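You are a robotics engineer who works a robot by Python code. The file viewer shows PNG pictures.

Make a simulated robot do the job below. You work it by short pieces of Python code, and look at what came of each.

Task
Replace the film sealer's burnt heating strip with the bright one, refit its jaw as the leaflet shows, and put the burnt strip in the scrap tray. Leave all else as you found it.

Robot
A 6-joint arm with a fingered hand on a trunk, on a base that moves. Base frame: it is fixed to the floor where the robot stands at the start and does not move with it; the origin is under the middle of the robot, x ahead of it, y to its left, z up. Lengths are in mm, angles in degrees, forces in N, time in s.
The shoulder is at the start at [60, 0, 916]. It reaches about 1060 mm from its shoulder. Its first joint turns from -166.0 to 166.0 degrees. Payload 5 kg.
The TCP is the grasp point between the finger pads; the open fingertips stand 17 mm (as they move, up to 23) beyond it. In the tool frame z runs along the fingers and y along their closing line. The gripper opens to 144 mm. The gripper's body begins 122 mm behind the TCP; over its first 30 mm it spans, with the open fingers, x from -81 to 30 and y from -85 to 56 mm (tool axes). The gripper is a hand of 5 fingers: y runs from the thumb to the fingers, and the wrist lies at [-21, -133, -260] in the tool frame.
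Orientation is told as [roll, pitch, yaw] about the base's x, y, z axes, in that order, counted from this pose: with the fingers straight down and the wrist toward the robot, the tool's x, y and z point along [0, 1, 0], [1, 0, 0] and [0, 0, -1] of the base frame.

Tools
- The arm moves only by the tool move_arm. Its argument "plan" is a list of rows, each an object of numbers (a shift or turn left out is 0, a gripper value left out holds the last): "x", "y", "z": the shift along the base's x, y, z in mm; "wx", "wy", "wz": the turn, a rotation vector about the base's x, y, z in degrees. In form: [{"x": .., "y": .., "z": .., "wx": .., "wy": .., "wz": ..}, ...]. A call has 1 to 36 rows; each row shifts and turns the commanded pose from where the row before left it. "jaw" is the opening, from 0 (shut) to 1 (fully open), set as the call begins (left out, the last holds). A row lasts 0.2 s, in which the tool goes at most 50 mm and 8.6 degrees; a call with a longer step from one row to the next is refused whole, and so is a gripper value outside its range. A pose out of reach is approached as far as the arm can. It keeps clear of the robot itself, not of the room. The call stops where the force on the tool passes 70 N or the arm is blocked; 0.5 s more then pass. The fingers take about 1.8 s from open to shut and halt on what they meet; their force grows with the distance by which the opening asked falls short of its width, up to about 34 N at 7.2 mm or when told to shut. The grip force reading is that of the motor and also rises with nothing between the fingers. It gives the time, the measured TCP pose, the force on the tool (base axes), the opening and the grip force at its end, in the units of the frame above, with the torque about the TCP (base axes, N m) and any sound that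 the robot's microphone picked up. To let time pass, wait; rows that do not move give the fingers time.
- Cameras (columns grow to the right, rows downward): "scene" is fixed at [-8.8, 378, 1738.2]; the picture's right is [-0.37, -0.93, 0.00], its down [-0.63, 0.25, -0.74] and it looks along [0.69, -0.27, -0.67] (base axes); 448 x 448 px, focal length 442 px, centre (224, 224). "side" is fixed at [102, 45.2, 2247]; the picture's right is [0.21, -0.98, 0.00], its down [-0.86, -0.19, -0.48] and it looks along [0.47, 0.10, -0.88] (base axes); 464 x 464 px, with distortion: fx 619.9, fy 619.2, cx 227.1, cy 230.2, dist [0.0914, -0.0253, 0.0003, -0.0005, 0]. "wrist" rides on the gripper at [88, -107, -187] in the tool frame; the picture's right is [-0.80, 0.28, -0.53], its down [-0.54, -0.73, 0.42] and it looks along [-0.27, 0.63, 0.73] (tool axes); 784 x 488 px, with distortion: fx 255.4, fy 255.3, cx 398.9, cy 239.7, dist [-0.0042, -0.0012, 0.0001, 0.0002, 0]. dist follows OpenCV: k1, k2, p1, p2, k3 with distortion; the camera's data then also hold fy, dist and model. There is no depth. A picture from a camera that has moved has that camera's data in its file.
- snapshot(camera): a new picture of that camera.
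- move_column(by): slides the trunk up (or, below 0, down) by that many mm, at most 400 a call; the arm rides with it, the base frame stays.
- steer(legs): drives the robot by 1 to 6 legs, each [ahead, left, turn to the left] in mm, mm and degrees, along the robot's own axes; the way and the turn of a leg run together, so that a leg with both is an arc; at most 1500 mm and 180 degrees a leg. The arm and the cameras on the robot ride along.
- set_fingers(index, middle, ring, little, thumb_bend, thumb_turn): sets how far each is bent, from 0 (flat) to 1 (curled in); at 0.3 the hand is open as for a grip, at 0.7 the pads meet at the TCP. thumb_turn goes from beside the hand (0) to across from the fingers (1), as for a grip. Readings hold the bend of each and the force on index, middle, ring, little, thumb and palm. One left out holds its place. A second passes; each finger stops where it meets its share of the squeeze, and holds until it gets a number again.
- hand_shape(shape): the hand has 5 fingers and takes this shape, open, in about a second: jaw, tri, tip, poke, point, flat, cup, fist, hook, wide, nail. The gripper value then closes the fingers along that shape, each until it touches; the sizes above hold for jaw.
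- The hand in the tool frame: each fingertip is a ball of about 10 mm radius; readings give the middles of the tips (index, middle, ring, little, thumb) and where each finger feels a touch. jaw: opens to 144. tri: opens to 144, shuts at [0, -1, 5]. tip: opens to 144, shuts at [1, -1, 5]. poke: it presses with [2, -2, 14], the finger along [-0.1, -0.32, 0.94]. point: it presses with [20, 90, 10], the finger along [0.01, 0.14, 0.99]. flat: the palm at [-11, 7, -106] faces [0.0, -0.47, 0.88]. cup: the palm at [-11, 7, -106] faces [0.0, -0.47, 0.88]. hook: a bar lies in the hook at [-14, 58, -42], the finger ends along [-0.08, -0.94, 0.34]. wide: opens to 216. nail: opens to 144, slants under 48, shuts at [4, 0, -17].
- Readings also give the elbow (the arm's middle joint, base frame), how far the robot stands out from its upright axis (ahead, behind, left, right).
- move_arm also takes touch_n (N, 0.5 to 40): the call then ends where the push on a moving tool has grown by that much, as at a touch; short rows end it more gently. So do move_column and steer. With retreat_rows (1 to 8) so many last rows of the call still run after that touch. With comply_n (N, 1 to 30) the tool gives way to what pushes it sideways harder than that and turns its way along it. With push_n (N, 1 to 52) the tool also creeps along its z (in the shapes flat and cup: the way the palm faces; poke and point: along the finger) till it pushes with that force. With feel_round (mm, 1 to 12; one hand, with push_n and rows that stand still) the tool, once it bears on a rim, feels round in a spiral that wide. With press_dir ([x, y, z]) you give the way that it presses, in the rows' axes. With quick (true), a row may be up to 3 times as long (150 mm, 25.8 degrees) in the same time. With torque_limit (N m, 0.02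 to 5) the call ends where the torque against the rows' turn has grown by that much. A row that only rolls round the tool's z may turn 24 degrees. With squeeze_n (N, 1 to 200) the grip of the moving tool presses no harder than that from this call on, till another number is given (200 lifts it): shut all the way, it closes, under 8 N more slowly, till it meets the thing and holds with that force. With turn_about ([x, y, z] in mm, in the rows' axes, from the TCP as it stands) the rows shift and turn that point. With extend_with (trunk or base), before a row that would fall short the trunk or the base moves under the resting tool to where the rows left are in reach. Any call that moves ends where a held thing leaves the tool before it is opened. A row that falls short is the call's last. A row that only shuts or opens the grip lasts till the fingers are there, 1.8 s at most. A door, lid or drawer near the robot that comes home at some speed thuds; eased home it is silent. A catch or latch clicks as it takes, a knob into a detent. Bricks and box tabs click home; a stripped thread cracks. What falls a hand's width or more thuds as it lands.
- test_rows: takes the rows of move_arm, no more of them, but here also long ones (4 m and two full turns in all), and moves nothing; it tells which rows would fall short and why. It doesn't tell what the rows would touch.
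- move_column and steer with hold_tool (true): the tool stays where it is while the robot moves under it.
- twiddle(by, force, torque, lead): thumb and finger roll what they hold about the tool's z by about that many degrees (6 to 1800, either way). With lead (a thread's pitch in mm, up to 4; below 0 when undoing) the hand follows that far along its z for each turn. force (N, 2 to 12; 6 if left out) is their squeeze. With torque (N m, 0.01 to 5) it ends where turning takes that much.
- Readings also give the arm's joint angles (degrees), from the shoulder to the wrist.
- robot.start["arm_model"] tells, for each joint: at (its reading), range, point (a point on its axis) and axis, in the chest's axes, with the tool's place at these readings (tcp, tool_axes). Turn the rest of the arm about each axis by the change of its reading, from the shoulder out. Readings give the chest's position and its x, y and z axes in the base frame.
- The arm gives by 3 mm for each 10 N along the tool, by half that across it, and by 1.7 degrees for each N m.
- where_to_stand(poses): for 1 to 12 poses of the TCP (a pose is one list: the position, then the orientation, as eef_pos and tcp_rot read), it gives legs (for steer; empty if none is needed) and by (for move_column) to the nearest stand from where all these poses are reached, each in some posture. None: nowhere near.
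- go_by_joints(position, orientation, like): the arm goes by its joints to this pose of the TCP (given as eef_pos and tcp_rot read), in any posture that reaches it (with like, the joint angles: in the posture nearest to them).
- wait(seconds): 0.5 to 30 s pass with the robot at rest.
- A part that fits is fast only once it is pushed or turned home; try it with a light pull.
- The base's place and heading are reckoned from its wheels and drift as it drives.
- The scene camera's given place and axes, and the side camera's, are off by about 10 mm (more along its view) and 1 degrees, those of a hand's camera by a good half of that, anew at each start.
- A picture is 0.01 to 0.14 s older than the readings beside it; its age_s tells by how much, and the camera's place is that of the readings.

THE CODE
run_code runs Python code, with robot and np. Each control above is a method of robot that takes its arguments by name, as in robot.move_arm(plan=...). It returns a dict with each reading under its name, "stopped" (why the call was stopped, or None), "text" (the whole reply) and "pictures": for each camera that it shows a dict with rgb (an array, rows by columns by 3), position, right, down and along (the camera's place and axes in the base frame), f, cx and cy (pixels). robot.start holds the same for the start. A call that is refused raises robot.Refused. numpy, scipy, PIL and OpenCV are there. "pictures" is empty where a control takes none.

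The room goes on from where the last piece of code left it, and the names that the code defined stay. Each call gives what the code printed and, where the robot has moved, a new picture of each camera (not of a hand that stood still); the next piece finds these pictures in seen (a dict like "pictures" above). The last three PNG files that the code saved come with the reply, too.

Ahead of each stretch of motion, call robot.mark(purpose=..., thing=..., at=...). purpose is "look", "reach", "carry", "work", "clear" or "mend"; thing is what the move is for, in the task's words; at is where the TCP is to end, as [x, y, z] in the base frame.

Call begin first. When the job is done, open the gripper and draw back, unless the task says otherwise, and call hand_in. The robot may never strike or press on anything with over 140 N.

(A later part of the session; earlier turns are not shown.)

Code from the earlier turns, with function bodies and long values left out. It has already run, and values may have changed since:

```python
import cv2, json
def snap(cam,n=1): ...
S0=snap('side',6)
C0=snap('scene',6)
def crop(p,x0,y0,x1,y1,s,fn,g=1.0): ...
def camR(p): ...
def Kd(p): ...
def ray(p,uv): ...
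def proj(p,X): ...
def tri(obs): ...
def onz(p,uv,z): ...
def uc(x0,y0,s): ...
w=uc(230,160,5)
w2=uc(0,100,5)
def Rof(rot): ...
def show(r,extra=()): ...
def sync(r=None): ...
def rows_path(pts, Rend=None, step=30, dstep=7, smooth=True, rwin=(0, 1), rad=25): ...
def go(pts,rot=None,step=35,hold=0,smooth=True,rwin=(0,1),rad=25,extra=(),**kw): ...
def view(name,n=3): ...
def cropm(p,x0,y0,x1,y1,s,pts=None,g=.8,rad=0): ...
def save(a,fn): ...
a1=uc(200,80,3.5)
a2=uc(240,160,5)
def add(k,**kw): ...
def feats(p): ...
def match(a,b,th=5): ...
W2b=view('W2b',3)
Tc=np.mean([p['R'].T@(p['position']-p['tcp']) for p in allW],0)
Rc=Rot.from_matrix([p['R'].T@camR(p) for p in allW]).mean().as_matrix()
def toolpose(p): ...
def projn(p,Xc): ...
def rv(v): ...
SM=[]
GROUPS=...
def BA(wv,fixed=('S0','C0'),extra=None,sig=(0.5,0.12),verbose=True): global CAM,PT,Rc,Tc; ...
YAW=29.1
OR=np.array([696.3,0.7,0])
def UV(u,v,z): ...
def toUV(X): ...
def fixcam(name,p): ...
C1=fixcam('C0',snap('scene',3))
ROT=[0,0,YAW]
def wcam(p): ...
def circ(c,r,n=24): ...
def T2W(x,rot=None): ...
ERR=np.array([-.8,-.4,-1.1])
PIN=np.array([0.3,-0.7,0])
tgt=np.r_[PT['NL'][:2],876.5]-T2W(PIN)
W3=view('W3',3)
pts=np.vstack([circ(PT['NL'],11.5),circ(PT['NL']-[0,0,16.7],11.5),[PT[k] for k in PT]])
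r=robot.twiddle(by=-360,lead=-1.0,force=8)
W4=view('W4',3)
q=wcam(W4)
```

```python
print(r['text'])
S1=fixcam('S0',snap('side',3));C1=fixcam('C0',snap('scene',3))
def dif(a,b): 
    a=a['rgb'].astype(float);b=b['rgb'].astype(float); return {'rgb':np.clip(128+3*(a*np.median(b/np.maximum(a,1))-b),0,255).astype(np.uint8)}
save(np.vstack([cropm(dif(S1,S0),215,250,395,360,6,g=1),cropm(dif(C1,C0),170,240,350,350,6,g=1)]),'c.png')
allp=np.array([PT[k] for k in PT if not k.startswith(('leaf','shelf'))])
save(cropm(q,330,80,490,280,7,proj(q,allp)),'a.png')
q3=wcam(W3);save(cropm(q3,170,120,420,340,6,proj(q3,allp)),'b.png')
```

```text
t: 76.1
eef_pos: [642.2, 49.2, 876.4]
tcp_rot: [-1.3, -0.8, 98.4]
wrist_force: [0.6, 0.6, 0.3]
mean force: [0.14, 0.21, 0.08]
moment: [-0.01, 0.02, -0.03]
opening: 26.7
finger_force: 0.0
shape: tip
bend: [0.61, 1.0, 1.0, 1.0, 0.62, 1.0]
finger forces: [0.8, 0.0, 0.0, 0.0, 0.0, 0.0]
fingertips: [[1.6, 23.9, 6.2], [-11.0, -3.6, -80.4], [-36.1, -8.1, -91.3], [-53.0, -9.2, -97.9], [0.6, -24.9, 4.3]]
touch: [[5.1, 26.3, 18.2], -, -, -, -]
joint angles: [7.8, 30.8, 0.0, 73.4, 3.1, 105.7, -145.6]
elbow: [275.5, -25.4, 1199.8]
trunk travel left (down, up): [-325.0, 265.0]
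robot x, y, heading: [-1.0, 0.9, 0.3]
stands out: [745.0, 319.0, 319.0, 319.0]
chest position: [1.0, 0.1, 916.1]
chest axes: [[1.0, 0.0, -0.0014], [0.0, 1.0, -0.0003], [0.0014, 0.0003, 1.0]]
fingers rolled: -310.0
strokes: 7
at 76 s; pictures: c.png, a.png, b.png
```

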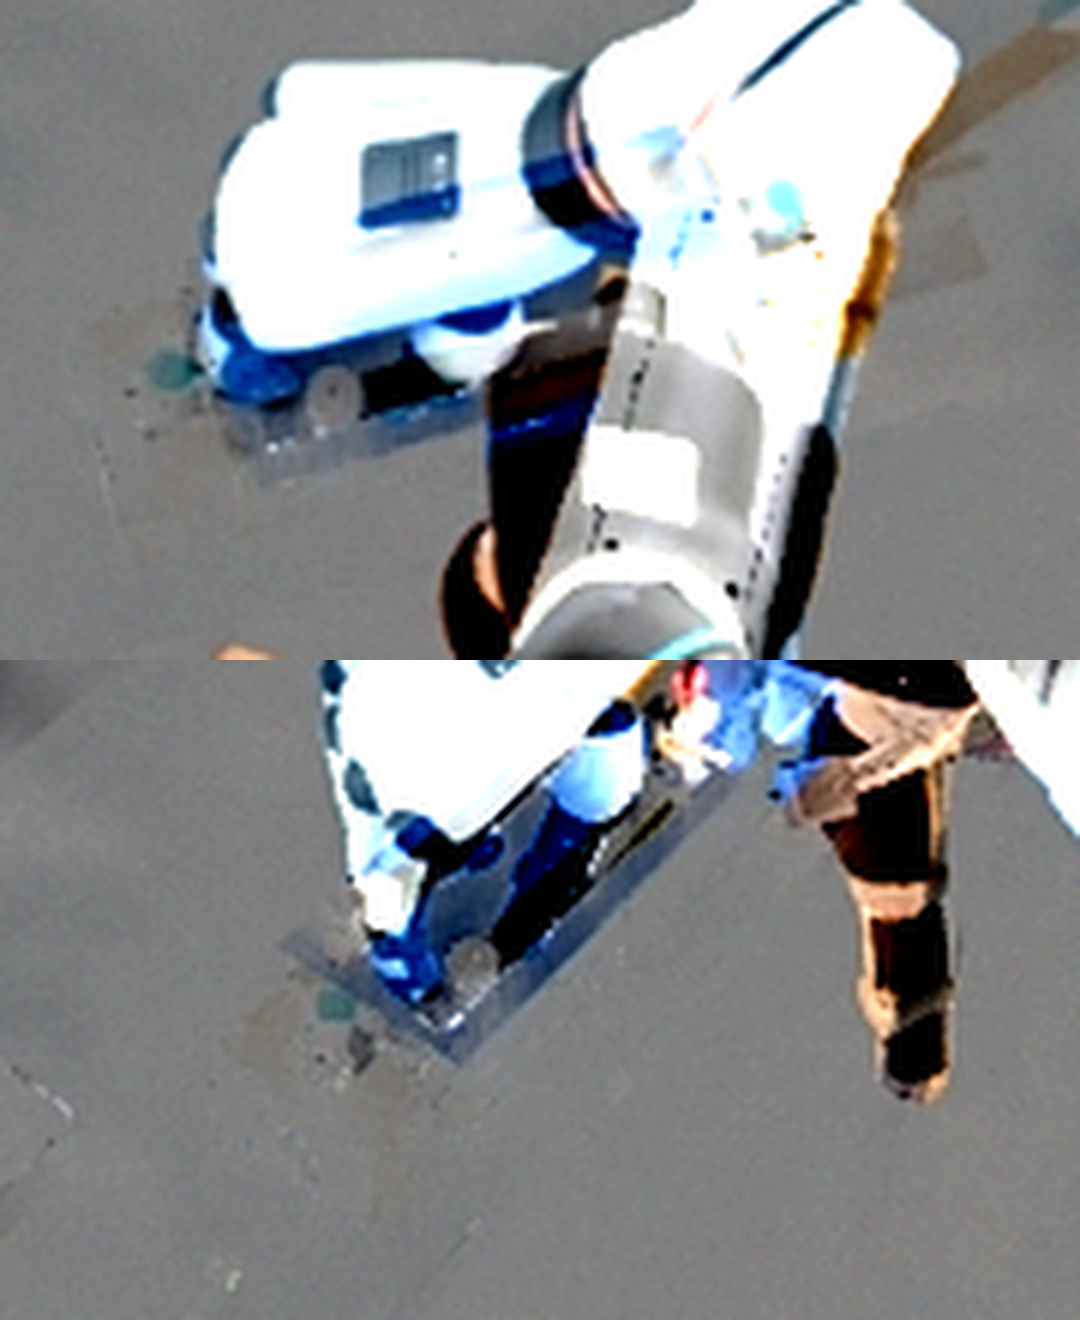

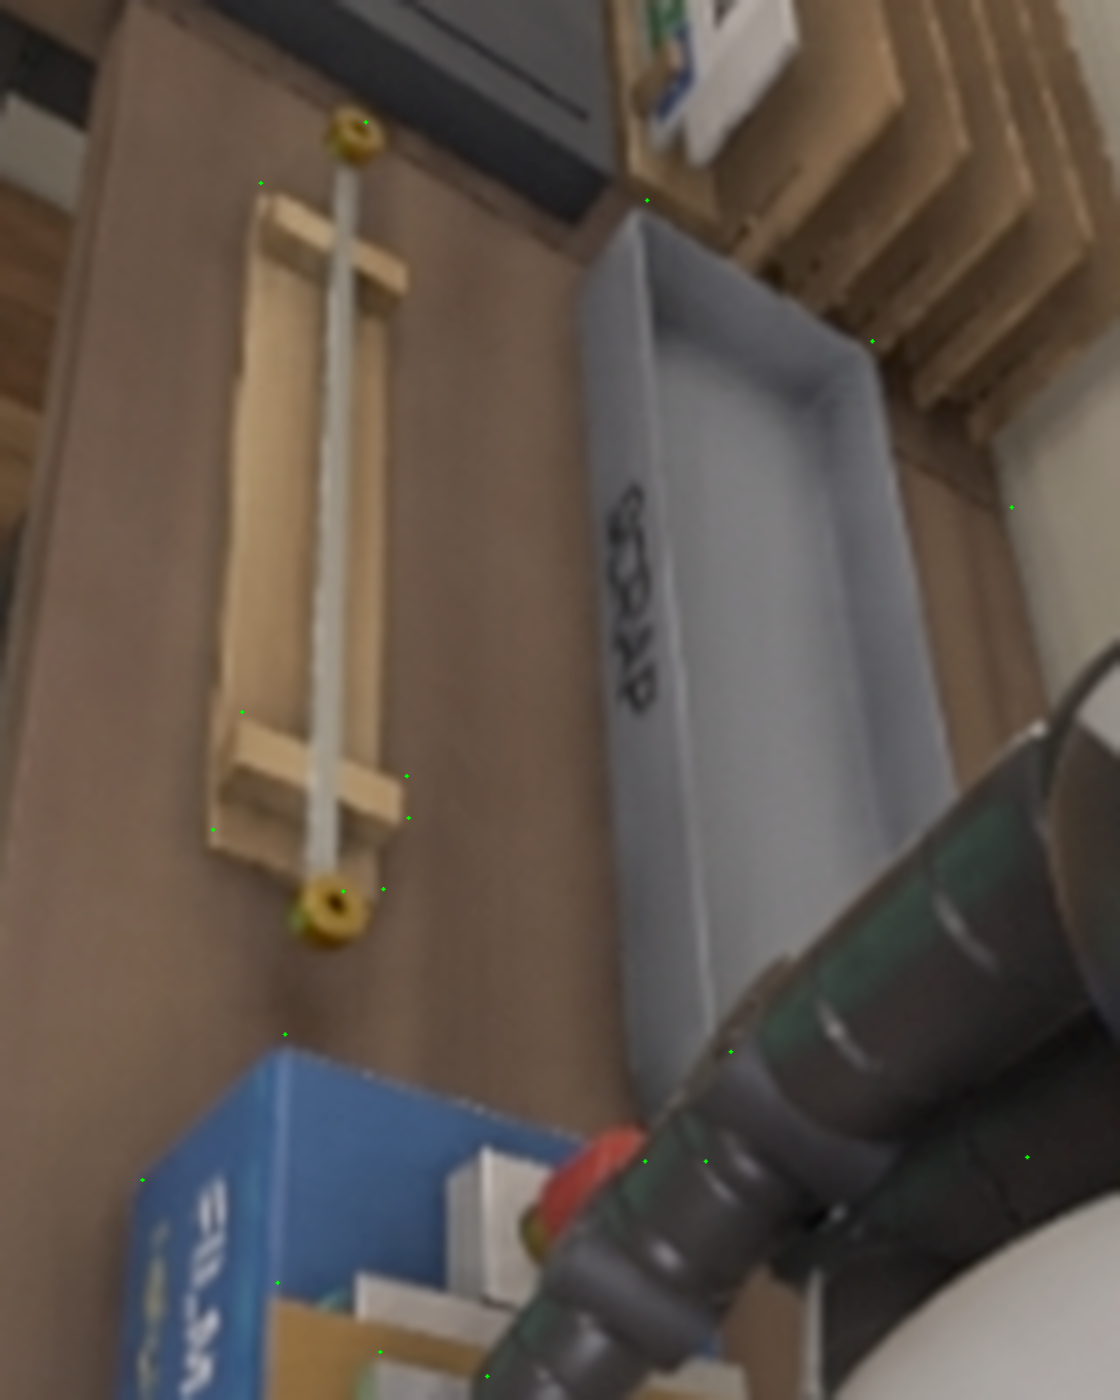

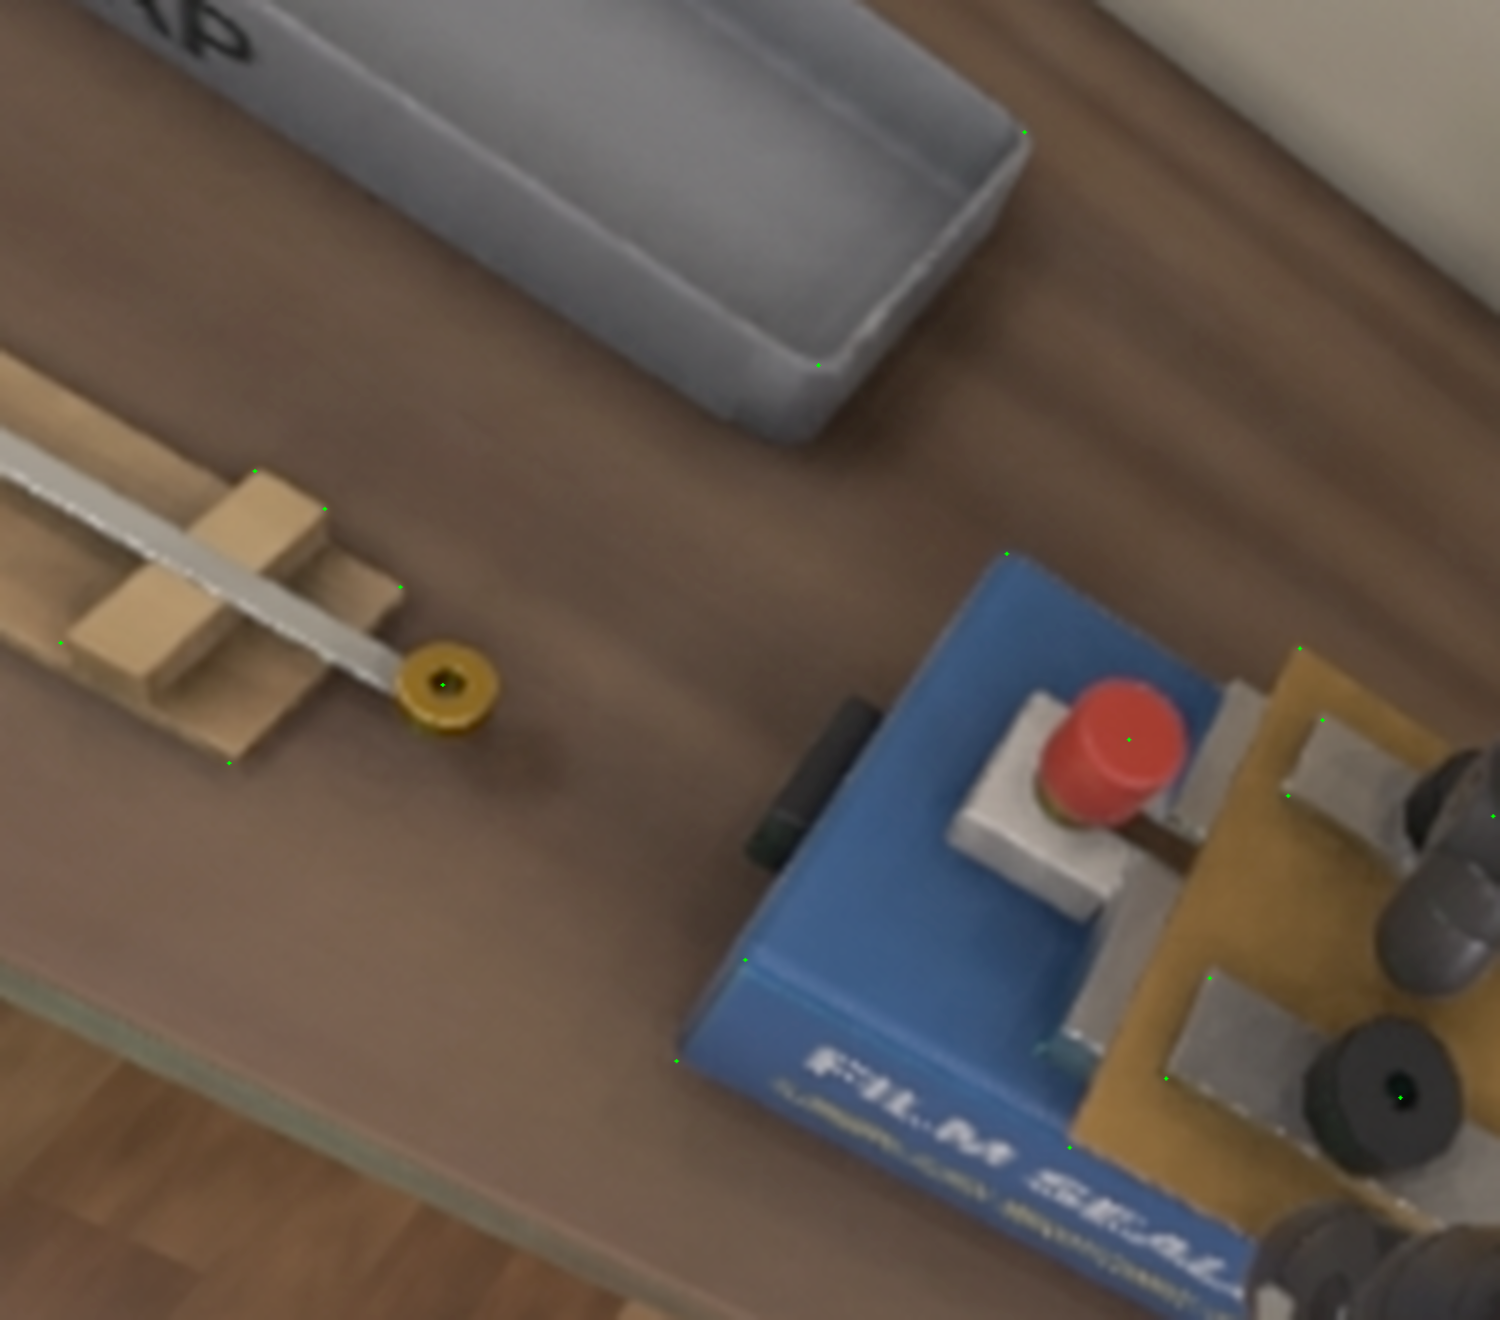

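```python
e3=uc(170,120,6);f3=uc(320,230,8);e4=uc(330,80,7);f4=uc(320,230,8)
add('eyeR',W3=e3(447,681),W4=e4(336,904));add('eyeL',W4=e4(358,131))
add('baseFLt',W3=e3(1011,547));add('baseNLt',W3=e3(750,952),W4=e4(283,1046));add('baseNLb',W3=e3(677,1050),W4=e4(131,1195))
add('covFL',W3=e3(1304,643));add('covNL',W3=f3(225,637),W4=f4(391,285))
add('barNLn',W3=f3(355,547),W4=f4(511,353));add('barNLf',W3=f3(417,409));add('barFLn',W3=f3(511,168),W4=f4(866,436));add('barFLf',W3=f3(566,68))
add('redL',W3=f3(305,98));add('NL',W3=f3(668,574))
add('restNR',W3=e3(236,762),W4=e4(210,848));add('restFR',W3=e3(404,586))
add('blkA',W3=e3(258,467),W4=e4(404,787));add('blkB',W3=e3(329,510),W4=e4(403,824));add('blkC',W3=e3(69,637),W4=e4(240,717))
add('trayNL',W4=e4(637,212));add('trayFL',W4=e4(868,353));add('tabFL',W4=e4(1003,512));add('restNL',W4=e4(258,198))
add('termNL',W2=a2(396,543),W3=e3(957,822),W4=f4(636,110),W1=a1(362,596))
add('termFL',W2=a2(456,443),W3=e3(1038,690),W1=a1(381,546))
add('termNR',W2=a2(497,597),W3=e3(1087,893),W4=f4(634,283))
add('jawNL',W2=a2(473,702),W3=e3(1063,1030),W4=f4(490,255),W1=a1(420,686))
add('jawFL',W2=a2(608,427),W3=e3(1237,678),W4=f4(930,364),W1=a1(470,521))
GROUPS+=[['termNL','termFL','termNR'],['jawNL','jawFL']]
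for a,b in (('W2','W3'),('W1','W3')):
    for ka,kb,X,e in match(a,b,1.5): SM.append(({a:ka,b:kb},X))
BA(['W0','W1','W2','W3','W4'],sig=(0.8,0.2))
print()
for k in PT: print(k,toUV(PT[k]))
print(toUV(onz(CAM['W4'],f4(647,579),877)),toUV(onz(CAM['W4'],f4(647,579),879)))
```

```text
it 7 cost 1010.3982503931898 1243 handeye [ 1.26  4.32  1.67  0.18  0.64 -0.35] sd [0.86 0.79 1.05 0.15 0.13 0.23] pt sd [1.43 0.63 1.79]
W0 [-0.31 -0.49 -0.62 -0.04  0.06  0.03]
W1 [0.61 0.43 0.54 0.03 0.04 0.02]
W2 [ 0.36  0.4  -0.2  -0.03  0.   -0.04]
W3 [-0.68 -0.7   0.05  0.08 -0.02 -0.02]
W4 [ 0.06  0.44  0.22  0.06 -0.01 -0.04]
S0 [-0.53 -9.22  6.98  0.07 -0.09 -0.25]
C0 [-2.47  0.46  3.7  -0.8  -0.37  0.55]
tips [ 0.58 -0.37 -0.17  0.95  0.01 -0.53 -0.04  0.18 -0.2  -0.56 -0.64  0.01]
FL [688.44  74.22 874.59] 0.28
FR [756.6  -47.43 874.6 ] 0.12
NL [641.09  48.07 874.59] 0.41
redL [634.67 113.53 876.17] 0.6
covFL [691.03 118.48 854.77] 0.62
covNL [603.21  69.44 854.73] 0.49
covNR [ 708.52 -117.83  854.81] 0.56
covFR [796.24 -69.69 854.78] 0.22
baseNLb [585.09 117.08 782.27] 0.94
baseNLt [584.2  116.83 840.56] 1.11
baseFLt [658.95 160.06 840.56] 0.73
eyeR [578.85 185.56 804.16] 0.32
eyeL [451.78 412.13 804.17] 0.17
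trayFL [597.87 530.91 811.86] 0.57
trayNL [517.4  484.3  811.82] 0.47
trayFR [746.45 266.14 811.87] 0.58
trayNR [665.15 220.3  811.88] 1.44
leafTL [ 767.57  341.52 1446.21] 0.14
leafTR [ 969.52  -24.64 1446.17] 0.28
leafBL [ 636.94  269.12 1183.82] 0.26
leafBR [ 843.08  -97.66 1183.84] 0.22
shelfNL [ 617.25  287.08 1185.07] 0.5
shelfNR [ 849.17 -111.72 1178.18] 0.25
shelfFL [ 797.77  385.14 1181.67] 0.01
restNL [444.13 384.14 784.53] 0.37
restNR [551.5  192.62 784.5 ] 0.61
restFR [586.48 213.35 784.56] 0.38
blkA [573.64 235.37 795.8 ] 0.52
blkB [579.53 225.27 795.82] 1.09
blkC [539.15 215.02 795.81] 0.42
tabFL [679.5  590.06 782.25] 0.98
redR [ 760.79 -112.92  876.19] 0.15
baseNRt [ 762.39 -201.16  840.55] 0.14
barNLn [619.28  69.63 859.07] 0.71
barNLf [634.98  78.22 859.08] 0.46
barFLn [666.82  96.31 859.01] 0.78
barFLf [682.58 104.64 859.09] 0.68
termNL [618.95 119.28 849.33] 2.93
termFL [642.54 131.97 849.34] 0.41
termNR [630.82  98.66 849.24] 1.07
jawNL [611.93  83.12 853.71] 0.6
jawFL [674.87 118.32 853.73] 0.27

FL [-68.07  28.89 874.59]
FR [ 71.38  29.28 874.6 ]
NL [-68.24 -25.21 874.59]
redL [-128.56    1.02  876.17]
covFL [-105.47   52.67  854.77]
covNL [-105.33  -47.91  854.73]
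covNR [109.51 -46.97 854.81]
covFR [110.11  53.09 854.78]
baseNLb [-155.78  -40.58  782.27]
baseNLt [-156.    -41.47  840.56]
baseFLt [-157.41   44.87  840.56]
eyeR [-218.65  -12.72  804.16]
eyeL [-478.41  -13.56  804.17]
trayFL [-511.16  171.85  811.86]
trayNL [-509.56   78.87  811.82]
trayFR [-207.54  172.92  811.87]
trayNR [-207.03   79.58  811.88]
leafTL [-263.14  228.03 1446.21]
leafTR [ 155.01  226.41 1446.17]
leafBL [-263.4    78.68 1183.82]
leafBR [ 157.33   80.41 1183.84]
shelfNL [-288.67   70.21 1185.07]
shelfNR [ 172.57   78.9  1178.18]
shelfFL [-286.56  275.63 1181.67]
restNL [-457.68  -33.85  784.53]
restNR [-238.12  -33.18  784.5 ]
restFR [-239.22    7.46  784.56]
blkA [-264.7     6.95  795.8 ]
blkB [-253.01    7.19  795.82]
blkC [-263.69  -33.08  795.81]
tabFL [-523.14  271.95  782.25]
redR [130.64   1.09 876.19]
baseNRt [208.52 -40.42 840.55]
barNLn [-97.69 -33.78 859.07]
barNLf [-97.55 -15.88 859.08]
barFLn [-97.88  20.74 859.01]
barFLf [-97.49  38.56 859.09]
termNL [-141.23   -9.91  849.33]
termFL [-140.85   16.87  849.34]
termNR [-117.44   -9.57  849.24]
jawNL [-113.05  -33.64  853.71]
jawFL [-113.2    38.48  853.73]
[-66.9  -26.74 877.  ] [-66.2  -28.08 879.  ]
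at 76 s; pictures: none, as the robot has not moved
```

```python
OR=np.r_[(PT['FR']+PT['NL'])[:2]/2,0]; 
d=PT['FR']-PT['FL']; print(np.degrees(np.arctan2(d[0],-d[1])),OR)
YAW=29.25;ROT=[0,0,YAW]
for sg in (1,-1):
    t=robot.test_rows(plan=[dict(wz=sg*10.)]*(4 if sg>0 else 18)); print(t['text'])
robot.mark(purpose='work',thing='near-left black nut',at=[642,49,877])
r=robot.move_arm(plan=[dict(z=0.5)]+[dict(x=0.)]*3,jaw=0,squeeze_n=20);show(r,['fingertips'])
r=robot.move_arm(plan=[dict(wz=3.)]*4,torque_limit=0.6);show(r,['fingertips']);sync(r)
```

```text
29.26103917169881 [698.84   0.32   0.  ]
would fall short: row 3, 4 (row 3: joint 6 at its end (1 is at the shoulder); short by 2.0 mm and 6.0 degrees; another posture of the arm reaches the last pose; with extend_with the robot looks for a place from which the rows are in reach)
fingertips at the last pose, as now bent (base frame): [[624.0, 65.0, 872.0], [653.0, 53.0, 959.0], [672.0, 68.0, 969.0], [684.0, 80.0, 977.0], [661.0, 33.0, 873.0]]
every row is in reach
fingertips at the last pose, as now bent (base frame): [[646.0, 26.0, 872.0], [632.0, 53.0, 959.0], [608.0, 54.0, 969.0], [591.0, 52.0, 977.0], [638.0, 74.0, 873.0]]
t 78.0 pos [641.9, 49.0, 876.2] rot [-1.3, -0.9, 98.4] F [0.2, 0.5, -0.8] M [0.03, 0.02, -0.01] open 16.1 ff 19.9 [20.3, 0.0, 0.0, 0.0, 19.2, 0.1] stop None
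   > mean force: [-0.05, 0.54, 0.1]
   > touch: [[0.2, 10.5, 6.0], -, -, -, [0.0, -12.3, 4.0]]
   > joints allow a turn about the tool's z of: [80.0, -20.0]
   fingertips [[-0.1, 16.3, 6.1], [-12.8, -4.4, -81.9], [-35.0, -8.3, -92.5], [-52.6, -9.3, -99.7], [0.2, -20.8, 4.0]]
t 79.3 pos [641.8, 49.4, 876.5] rot [-1.5, -1.0, 110.3] F [-0.1, -3.4, 0.6] M [-0.02, -0.05, -0.01] open 16.1 ff 20.0 [18.1, 0.0, 0.0, 0.1, 23.0, 0.0] stop None
   > touch: [[1.2, 9.2, 4.5], -, -, -, [-0.1, -13.0, 4.6]]
   > joints allow a turn about the tool's z of: [100.0, -10.0]
   fingertips [[1.6, 16.1, 5.0], [-11.8, -3.0, -83.9], [-35.8, -6.4, -92.9], [-52.0, -7.8, -100.3], [0.2, -20.8, 4.0]]
at 79 s; pictures: scene, wrist, side
```

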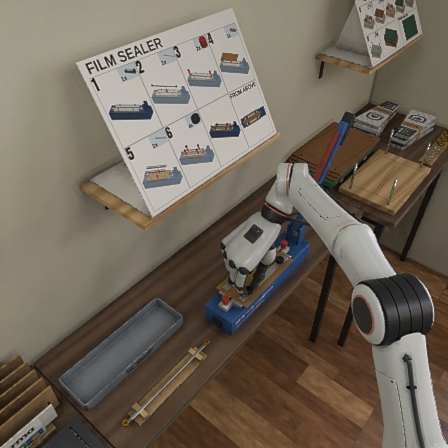

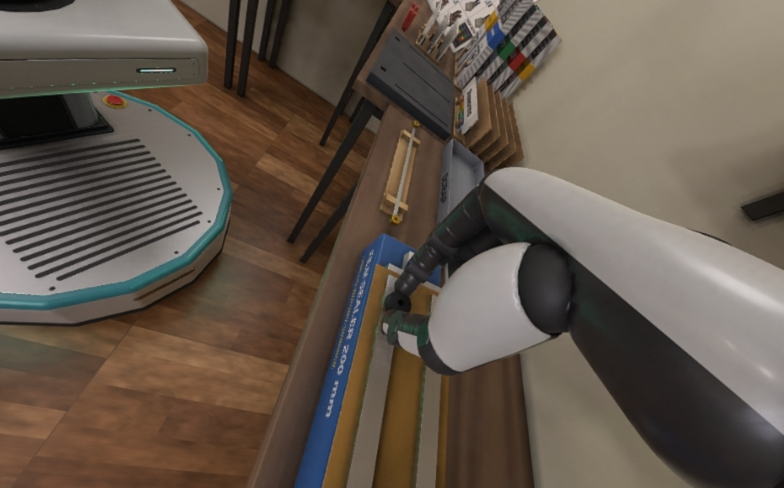

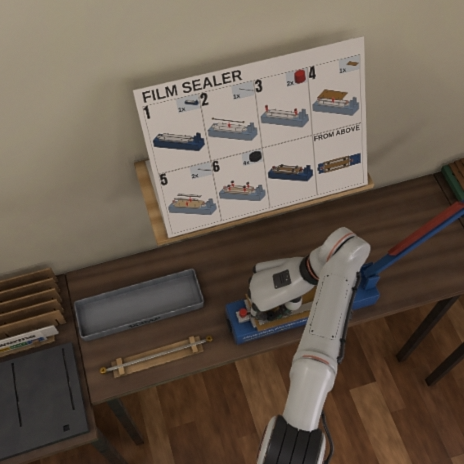

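```python
for i in range(3):
    r=robot.move_arm(plan=[dict(z=1.5)]+[dict(x=0.)]*2,touch_n=9);show(r)
    if r['stopped'] or r['wrist_force'][2]<-9: break
sync(r)
W5=view('W5',3);q=wcam(W5)
pts=np.vstack([circ(PT['NL'],11.3),[PT[k] for k in PT]])
save(cropm(q,320,230,470,360,8,proj(q,pts),g=.6),'a.png')
```

```text
t 80.1 pos [642.0, 49.2, 876.7] rot [-1.5, -1.0, 110.2] F [-1.0, 0.2, -4.2] M [-0.01, 0.01, -0.02] open 16.1 ff 20.1 [19.3, 0.0, 0.1, 0.0, 18.3, 0.0] stop None
   > mean force: [-0.93, 0.67, -3.78]
   > touch: [[1.9, 8.7, 5.2], -, -, -, [0.0, -12.4, 4.2]]
   > joints allow a turn about the tool's z of: [100.0, -10.0]
t 80.9 pos [642.3, 48.8, 878.7] rot [-1.5, -1.0, 110.2] F [-0.2, 1.0, -8.0] M [0.04, 0.04, 0.0] open 16.1 ff 20.3 [18.5, 0.0, 0.1, 0.0, 17.9, 0.1] stop None
   > mean force: [-0.76, -0.17, -7.69]
   > touch: [[1.4, 8.6, 4.7], -, -, -, [0.0, -12.1, 4.1]]
   > joints allow a turn about the tool's z of: [100.0, -10.0]
t 81.7 pos [642.4, 49.1, 879.1] rot [-1.5, -1.0, 110.2] F [-1.9, -0.8, -10.7] M [0.0, 0.02, -0.04] open 16.0 ff 20.4 [17.4, 0.0, 0.0, 0.0, 18.0, 0.0] stop None
   > mean force: [-1.2, -0.69, -10.43]
   > touch: [[1.8, 8.7, 5.0], -, -, -, [-0.6, -12.3, 4.1]]
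   > joints allow a turn about the tool's z of: [100.0, -10.0]
at 82 s; pictures: scene, wrist, side, a.png
```

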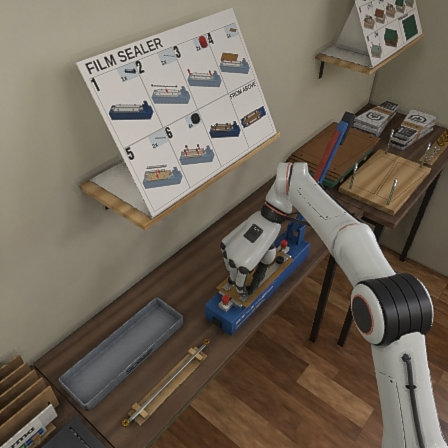

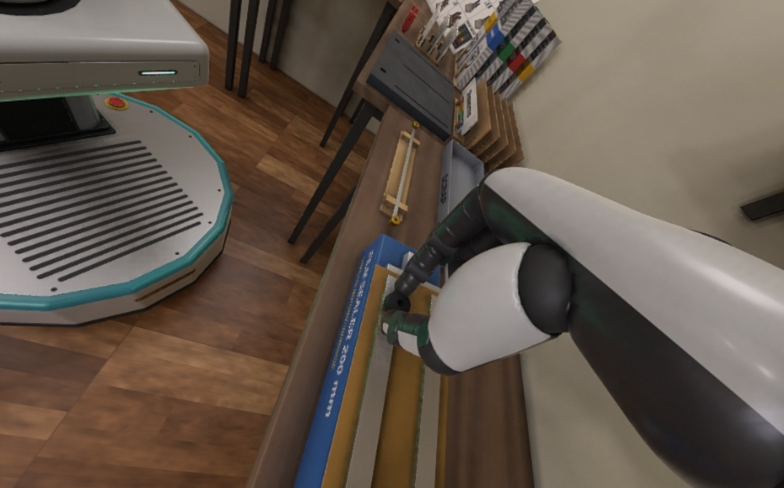

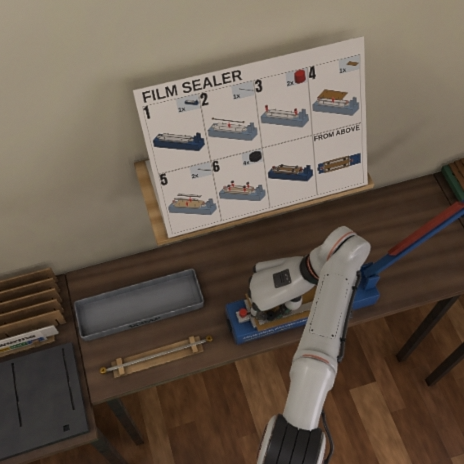

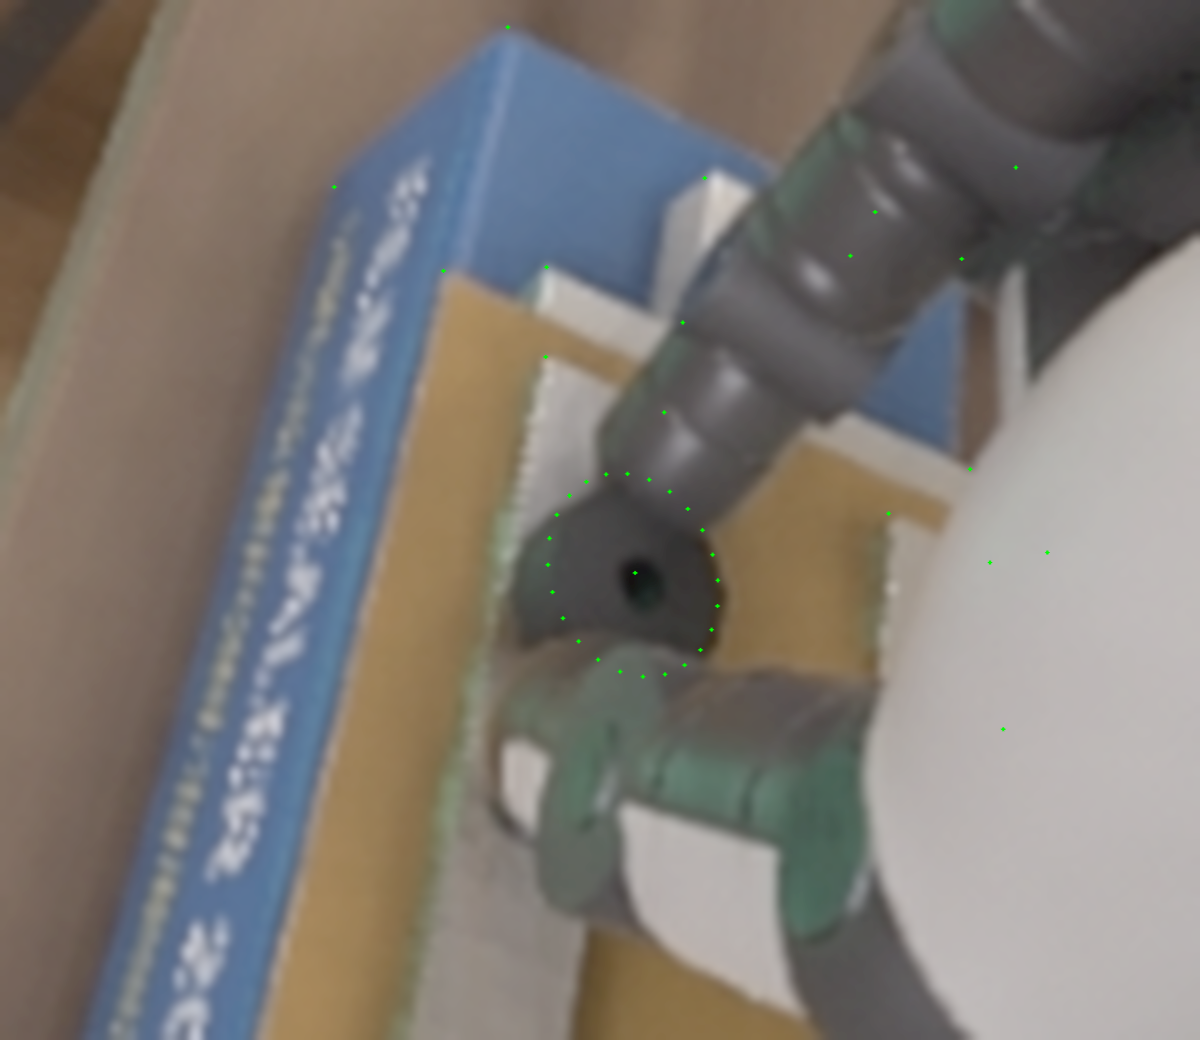

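```python
from scipy.ndimage import map_coordinates, gaussian_filter, gaussian_filter1d
for k in PT: print(k,toUV(PT[k]),end='; ')
G=dict(zt=782.3,bu0=-157.5,bu1=207,bv0=-43,bv1=43,bz=840.5,
 ju=114.5,jv=36,jz=853.8, tu=142.5,tv=13,tz=849.5,
 cu0=-107.3,cu1=108.3,cv0=-49.5,cv1=50.5,cz=854.8,
 nu0=-99.3,nu1=99.3,nv0=-35.8,nv1=-17.9,fu0=-99.3,fu1=99.3,fv0=18.7,fv1=36.6,rz=858.8,
 ru0=-459,ru1=-240,rv0=-35,rv1=5.5,rpz=785,rth=0.,
 tv0=-77,tv1=270,tth=0.,
 yu0=-514,yu1=-206,yv0=75,yv1=174,yz=812,yth=0.,
 sth=0.)
def boxes(G,on):
    B={}
    s=G['sth']
    B['base']=([G['bu0'],G['bv0'],G['zt']],[G['bu1'],G['bv1'],G['bz']],s,(0,0))
    B['jaw']=([-G['ju'],-G['jv'],G['bz']],[G['ju'],G['jv'],G['jz']],s,(0,0))
    B['termL']=([-G['tu'],-G['tv'],G['bz']],[-G['ju']-2,G['tv'],G['tz']],s,(0,0))
    B['termR']=([G['ju']+2,-G['tv'],G['bz']],[G['tu'],G['tv'],G['tz']],s,(0,0))
    if 'cover' in on: B['cover']=([G['cu0'],G['cv0'],G['cz']-.8],[G['cu1'],G['cv1'],G['cz']],s,(0,0))
    if 'barN' in on: B['barN']=([G['nu0'],G['nv0'],G['cz']],[G['nu1'],G['nv1'],G['rz']],s,(0,0))
    if 'barF' in on: B['barF']=([G['fu0'],G['fv0'],G['cz']],[G['fu1'],G['fv1'],G['rz']],s,(0,0))
    B['rest']=([G['ru0'],G['rv0'],G['zt']],[G['ru1'],G['rv1'],G['rpz']],G['rth'],(-350,-15))
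    B['table']=([-520,G['tv0'],G['zt']-18],[450,G['tv1'],G['zt']],G['tth'],(0,0))
    B['tray']=([G['yu0'],G['yv0'],G['zt']],[G['yu1'],G['yv1'],G['yz']],G['yth'],(-360,125))
    return B
OCC={'post':([165,-24,840],[200,24,908]),'switch':([-166,-17,795],[-157,17,830]),'capL':([-141,-11,849],[-119,11,878]),'capR':([119,-11,849],[141,11,878]),
 'blk1':([-270,-37,785],[-250,9,798]),'blk2':([-449,-37,785],[-429,9,798]),'spare':([-492,-25,795],[-208,-5,806]),'lever':([190,-16,885],[330,16,1100])}
for su in(-1,1):
    for sv in(-1,1): OCC['nut%d%d'%(su,sv)]=([su*69.7-12,sv*27-12,858],[su*69.7+12,sv*27+12,877])
def b2w(b,P):
    P=np.array(P,float);th=np.radians(b[2]);c_,s_=np.cos(th),np.sin(th)
    du=P[...,0]-b[3][0];dv=P[...,1]-b[3][1];u=b[3][0]+c_*du-s_*dv;v=b[3][1]+s_*du+c_*dv
    a=np.radians(YAW);return np.stack([OR[0]+u*np.sin(a)+v*np.cos(a),OR[1]-u*np.cos(a)+v*np.sin(a),P[...,2]],-1)
def w2b(b,X):
    P=toUV(X);th=np.radians(-b[2]);c_,s_=np.cos(th),np.sin(th)
    du=P[...,0]-b[3][0];dv=P[...,1]-b[3][1];return np.stack([b[3][0]+c_*du-s_*dv,b[3][1]+s_*du+c_*dv,P[...,2]],-1)
def hitbox(o,P,lo,hi):
    d=P-o;d=np.where(np.abs(d)<1e-9,1e-9,d);t1=(np.array(lo)-o)/d;t2=(np.array(hi)-o)/d
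    tn=np.minimum(t1,t2).max(-1);tf=np.maximum(t1,t2).min(-1);return (tn<tf)&(tn<.995)&(tf>0)
def handmask(q):
    m=np.zeros((488,784),np.uint8)
    cv2.fillPoly(m,[np.array([[424,330],[436,290],[432,262],[474,182],[490,166],[520,164],[600,190],[784,255],[784,488],[700,488],[640,430],[568,345],[470,384],[440,386],[420,365]])],1)
    if 'tips' in q:
        tp=projn(q,(q['tips']-Tc)@Rc)
        for j,base,w_ in ((0,(488,195),36),(1,(490,225),34),(2,(520,250),34),(4,(440,355),50)):
            cv2.line(m,tuple(np.round(tp[j]).astype(int).tolist()),base,1,w_)
    return m
def samples(q,B,step=6,occ=None,only=None):
    out=[];o=q['position'];R=camR(q);hmk=handmask(q) if q['rgb'].shape[1]==784 else np.zeros(q['rgb'].shape[:2],np.uint8)
    H,W_=q['rgb'].shape[:2]
    for nm,b in B.items():
        if only and nm not in only: continue
        lo,hi=np.array(b[0],float),np.array(b[1],float);ob=w2b(b,o)
        for ax in range(3):
            j,k=[i for i in range(3) if i!=ax]
            for sj in(0,1):
                for sk in(0,1):
                    fj=ob[j]>hi[j] if sj else ob[j]<lo[j]; fk=ob[k]>hi[k] if sk else ob[k]<lo[k]
                    if fj==fk: continue
                    if nm=='table' and ax!=0: continue
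                    if nm=='tray' and (ax==2 or sk==0): continue
                    L=hi[ax]-lo[ax];mg=14 if nm=='tray' else 3
                    if L<2*mg+1: continue
                    n=max(1,int((L-2*mg)/(step*(3 if nm=='table' else 1.5 if nm in('tray','rest') else 1))));fr=np.zeros((n,3));fr[:,j]=sj;fr[:,k]=sk
                    fr[:,ax]=(mg+(np.arange(n)+.5)/n*(L-2*mg))/L
                    X=b2w(b,lo+fr*(hi-lo));Xc=(X-o)@R;ok=Xc[:,2]>60
                    e=np.zeros(3);e[ax]=1;X2=b2w(b,lo+fr*(hi-lo)+e)
                    uv=projn(q,Xc);t=projn(q,(X2-o)@R)-uv;tn=np.linalg.norm(t,axis=1);t/=tn[:,None]
                    ok&=(uv[:,0]>8)&(uv[:,0]<W_-9)&(uv[:,1]>8)&(uv[:,1]<H-9)&(tn>.15)
                    for n2,b2_ in B.items():
                        if n2==nm or n2=='table': continue
                        g=1.5; ok&=~hitbox(w2b(b2_,o),w2b(b2_,X+[0,0,.05]),np.array(b2_[0])-[g,g,0],np.array(b2_[1])+[g,g,-.1])
                    for n2,(l2,h2) in (OCC if occ is None else occ).items(): ok&=~hitbox(toUV(o),toUV(X),np.array(l2)-1,np.array(h2)+1)
                    for i in np.where(ok)[0]:
                        if not hmk[int(uv[i,1]+.5),int(uv[i,0]+.5)]: out.append((nm,fr[i],uv[i],t[i],(nm,ax,sj,sk)))
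    return out
def lab(q):
    if 'lab' not in q or q.get('labid')!=id(q['rgb']):
        im=(np.mean(q['ims'],0) if 'ims' in q and np.abs(np.mean(q['ims'],0)-q['rgb']).max()<2 else q['rgb']).astype(np.float32)
        y=im.mean(2);q['lab']=np.stack([y*.8,(im[...,0]-im[...,2])*.8,(im[...,0]+im[...,2])*.5-im[...,1]]);q['labid']=id(q['rgb'])
    return q['lab']
def findedge(q,uv,t,w=3.,minc=1.5):
    n=np.array([-t[1],t[0]]);ss=np.arange(-w-2,w+2.01,.25);aa=np.arange(-2,2.1,1.)
    P=uv+ss[:,None,None]*n+aa[None,:,None]*t
    pr=np.array([map_coordinates(ch,[P[...,1],P[...,0]],order=1,mode='nearest').mean(1) for ch in lab(q)])
    g=np.linalg.norm(gaussian_filter1d(pr,2.5,axis=1,order=1),axis=0)*4
    m=np.abs(ss)<=w;i=np.argmax(g*m*np.exp(-.5*(ss/(w*1.2))**2))
    while 0<i<len(g)-1 and (g[i+1]>g[i] or g[i-1]>g[i]): i+=1 if g[i+1]>g[i-1] else -1
    if not m[i] or g[i]<minc: return None
    d=.5*(g[i-1]-g[i+1])/(g[i-1]-2*g[i]+g[i+1]);return uv+(ss[i]+.25*d)*n,n,g[i]
def measure(q,B,w=3.,**kw):
    M=[]
    for nm,fr,uv,t,eid in samples(q,B,**kw):
        e=findedge(q,uv,t,w)
        if e: M.append((nm,fr,e[0],e[1],e[2],eid))
    return M
def pack(M):
    D={}
    for nm in set(m[0] for m in M):
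        mm=[m for m in M if m[0]==nm];D[nm]=(np.array([m[1] for m in mm]),np.array([m[2] for m in mm]),np.array([m[3] for m in mm]),np.array([min(1,m[4]/5) for m in mm]),[m[5] for m in mm])
    return dict(sorted(D.items()))
def eres(q,o,R,B,D,wt=True):
    out=[]
    for nm,(fr,uv,n,wg,_) in D.items():
        b=B[nm];X=b2w(b,np.array(b[0])+fr*(np.array(b[1])-np.array(b[0])))
        out.append(((projn(q,(X-o)@R)-uv)*n).sum(1)*(wg if wt else 1))
    return np.concatenate(out) if out else np.zeros(0)
def rob(r,s=.35): r=r/s; return np.sign(r)*np.sqrt(2*np.log1p(r*r/2))
def setpose(p,o,R):
    lab(p);q=dict(p);q['position']=o;q['right'],q['down'],q['along']=R.T;return q
def drawM(q,M,box,s,fn=None):
    a=cropm(q,*box,s,np.array([m[2] for m in M]));
    if fn: save(a,fn)
    return a
ON={'cover','barN','barF'}
q=setpose(W3,CAM['W3']['position'],camR(CAM['W3']));M=measure(q,boxes(G,ON));print(len(M));drawM(q,M,(0,0,660,470),2.4,'a.png');
q=setpose(W4,CAM['W4']['position'],camR(CAM['W4']));M=measure(q,boxes(G,ON));print(len(M));drawM(q,M,(250,60,600,488),3,'b.png');
```

```text
FL [-69.57  27.04 874.59]; FR [ 69.88  27.06 874.6 ]; NL [-69.88 -27.06 874.59]; redL [-130.14   -0.67  876.17]; covFL [-106.91   50.92  854.77]; covNL [-107.04  -49.67  854.73]; covNR [107.81 -49.29 854.81]; covFR [108.67  50.77 854.78]; baseNLb [-157.46  -42.2   782.27]; baseNLt [-157.68  -43.1   840.56]; baseFLt [-158.87   43.25  840.56]; eyeR [-220.26  -14.18  804.16]; eyeL [-480.02  -14.34  804.17]; trayFL [-512.28  171.16  811.86]; trayNL [-510.93   78.18  811.82]; trayFR [-208.67  171.43  811.87]; trayNR [-208.4    78.09  811.88]; leafTL [-264.12  226.68 1446.21]; leafTR [ 154.03  223.97 1446.17]; leafBL [-264.77   77.33 1183.82]; leafBR [ 155.96   77.97 1183.84]; shelfNL [-290.06   68.93 1185.07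]; shelfNR [ 171.2    76.42 1178.18]; shelfFL [-287.42  274.35 1181.67]; restNL [-459.35  -34.69  784.53]; restNR [-239.78  -34.59  784.5 ]; restFR [-240.78    6.05  784.56]; blkA [-266.26    5.62  795.8 ]; blkB [-254.57    5.82  795.82]; blkC [-265.35  -34.42  795.81]; tabFL [-524.    271.29  782.25]; redR [129.07  -1.28 876.19]; baseNRt [206.84 -43.   840.55]; barNLn [-99.35 -35.55 859.07]; barNLf [-99.17 -17.65 859.08]; barFLn [-99.4   18.97 859.01]; barFLf [-98.97  36.78 859.09]; termNL [-142.83  -11.57  849.33]; termFL [-142.38   15.2   849.34]; termNR [-119.04  -11.3   849.24]; jawNL [-114.72  -35.37  853.71]; jawFL [-114.68   36.74  853.73]; 245
234
at 82 s; pictures: a.png, b.png
```

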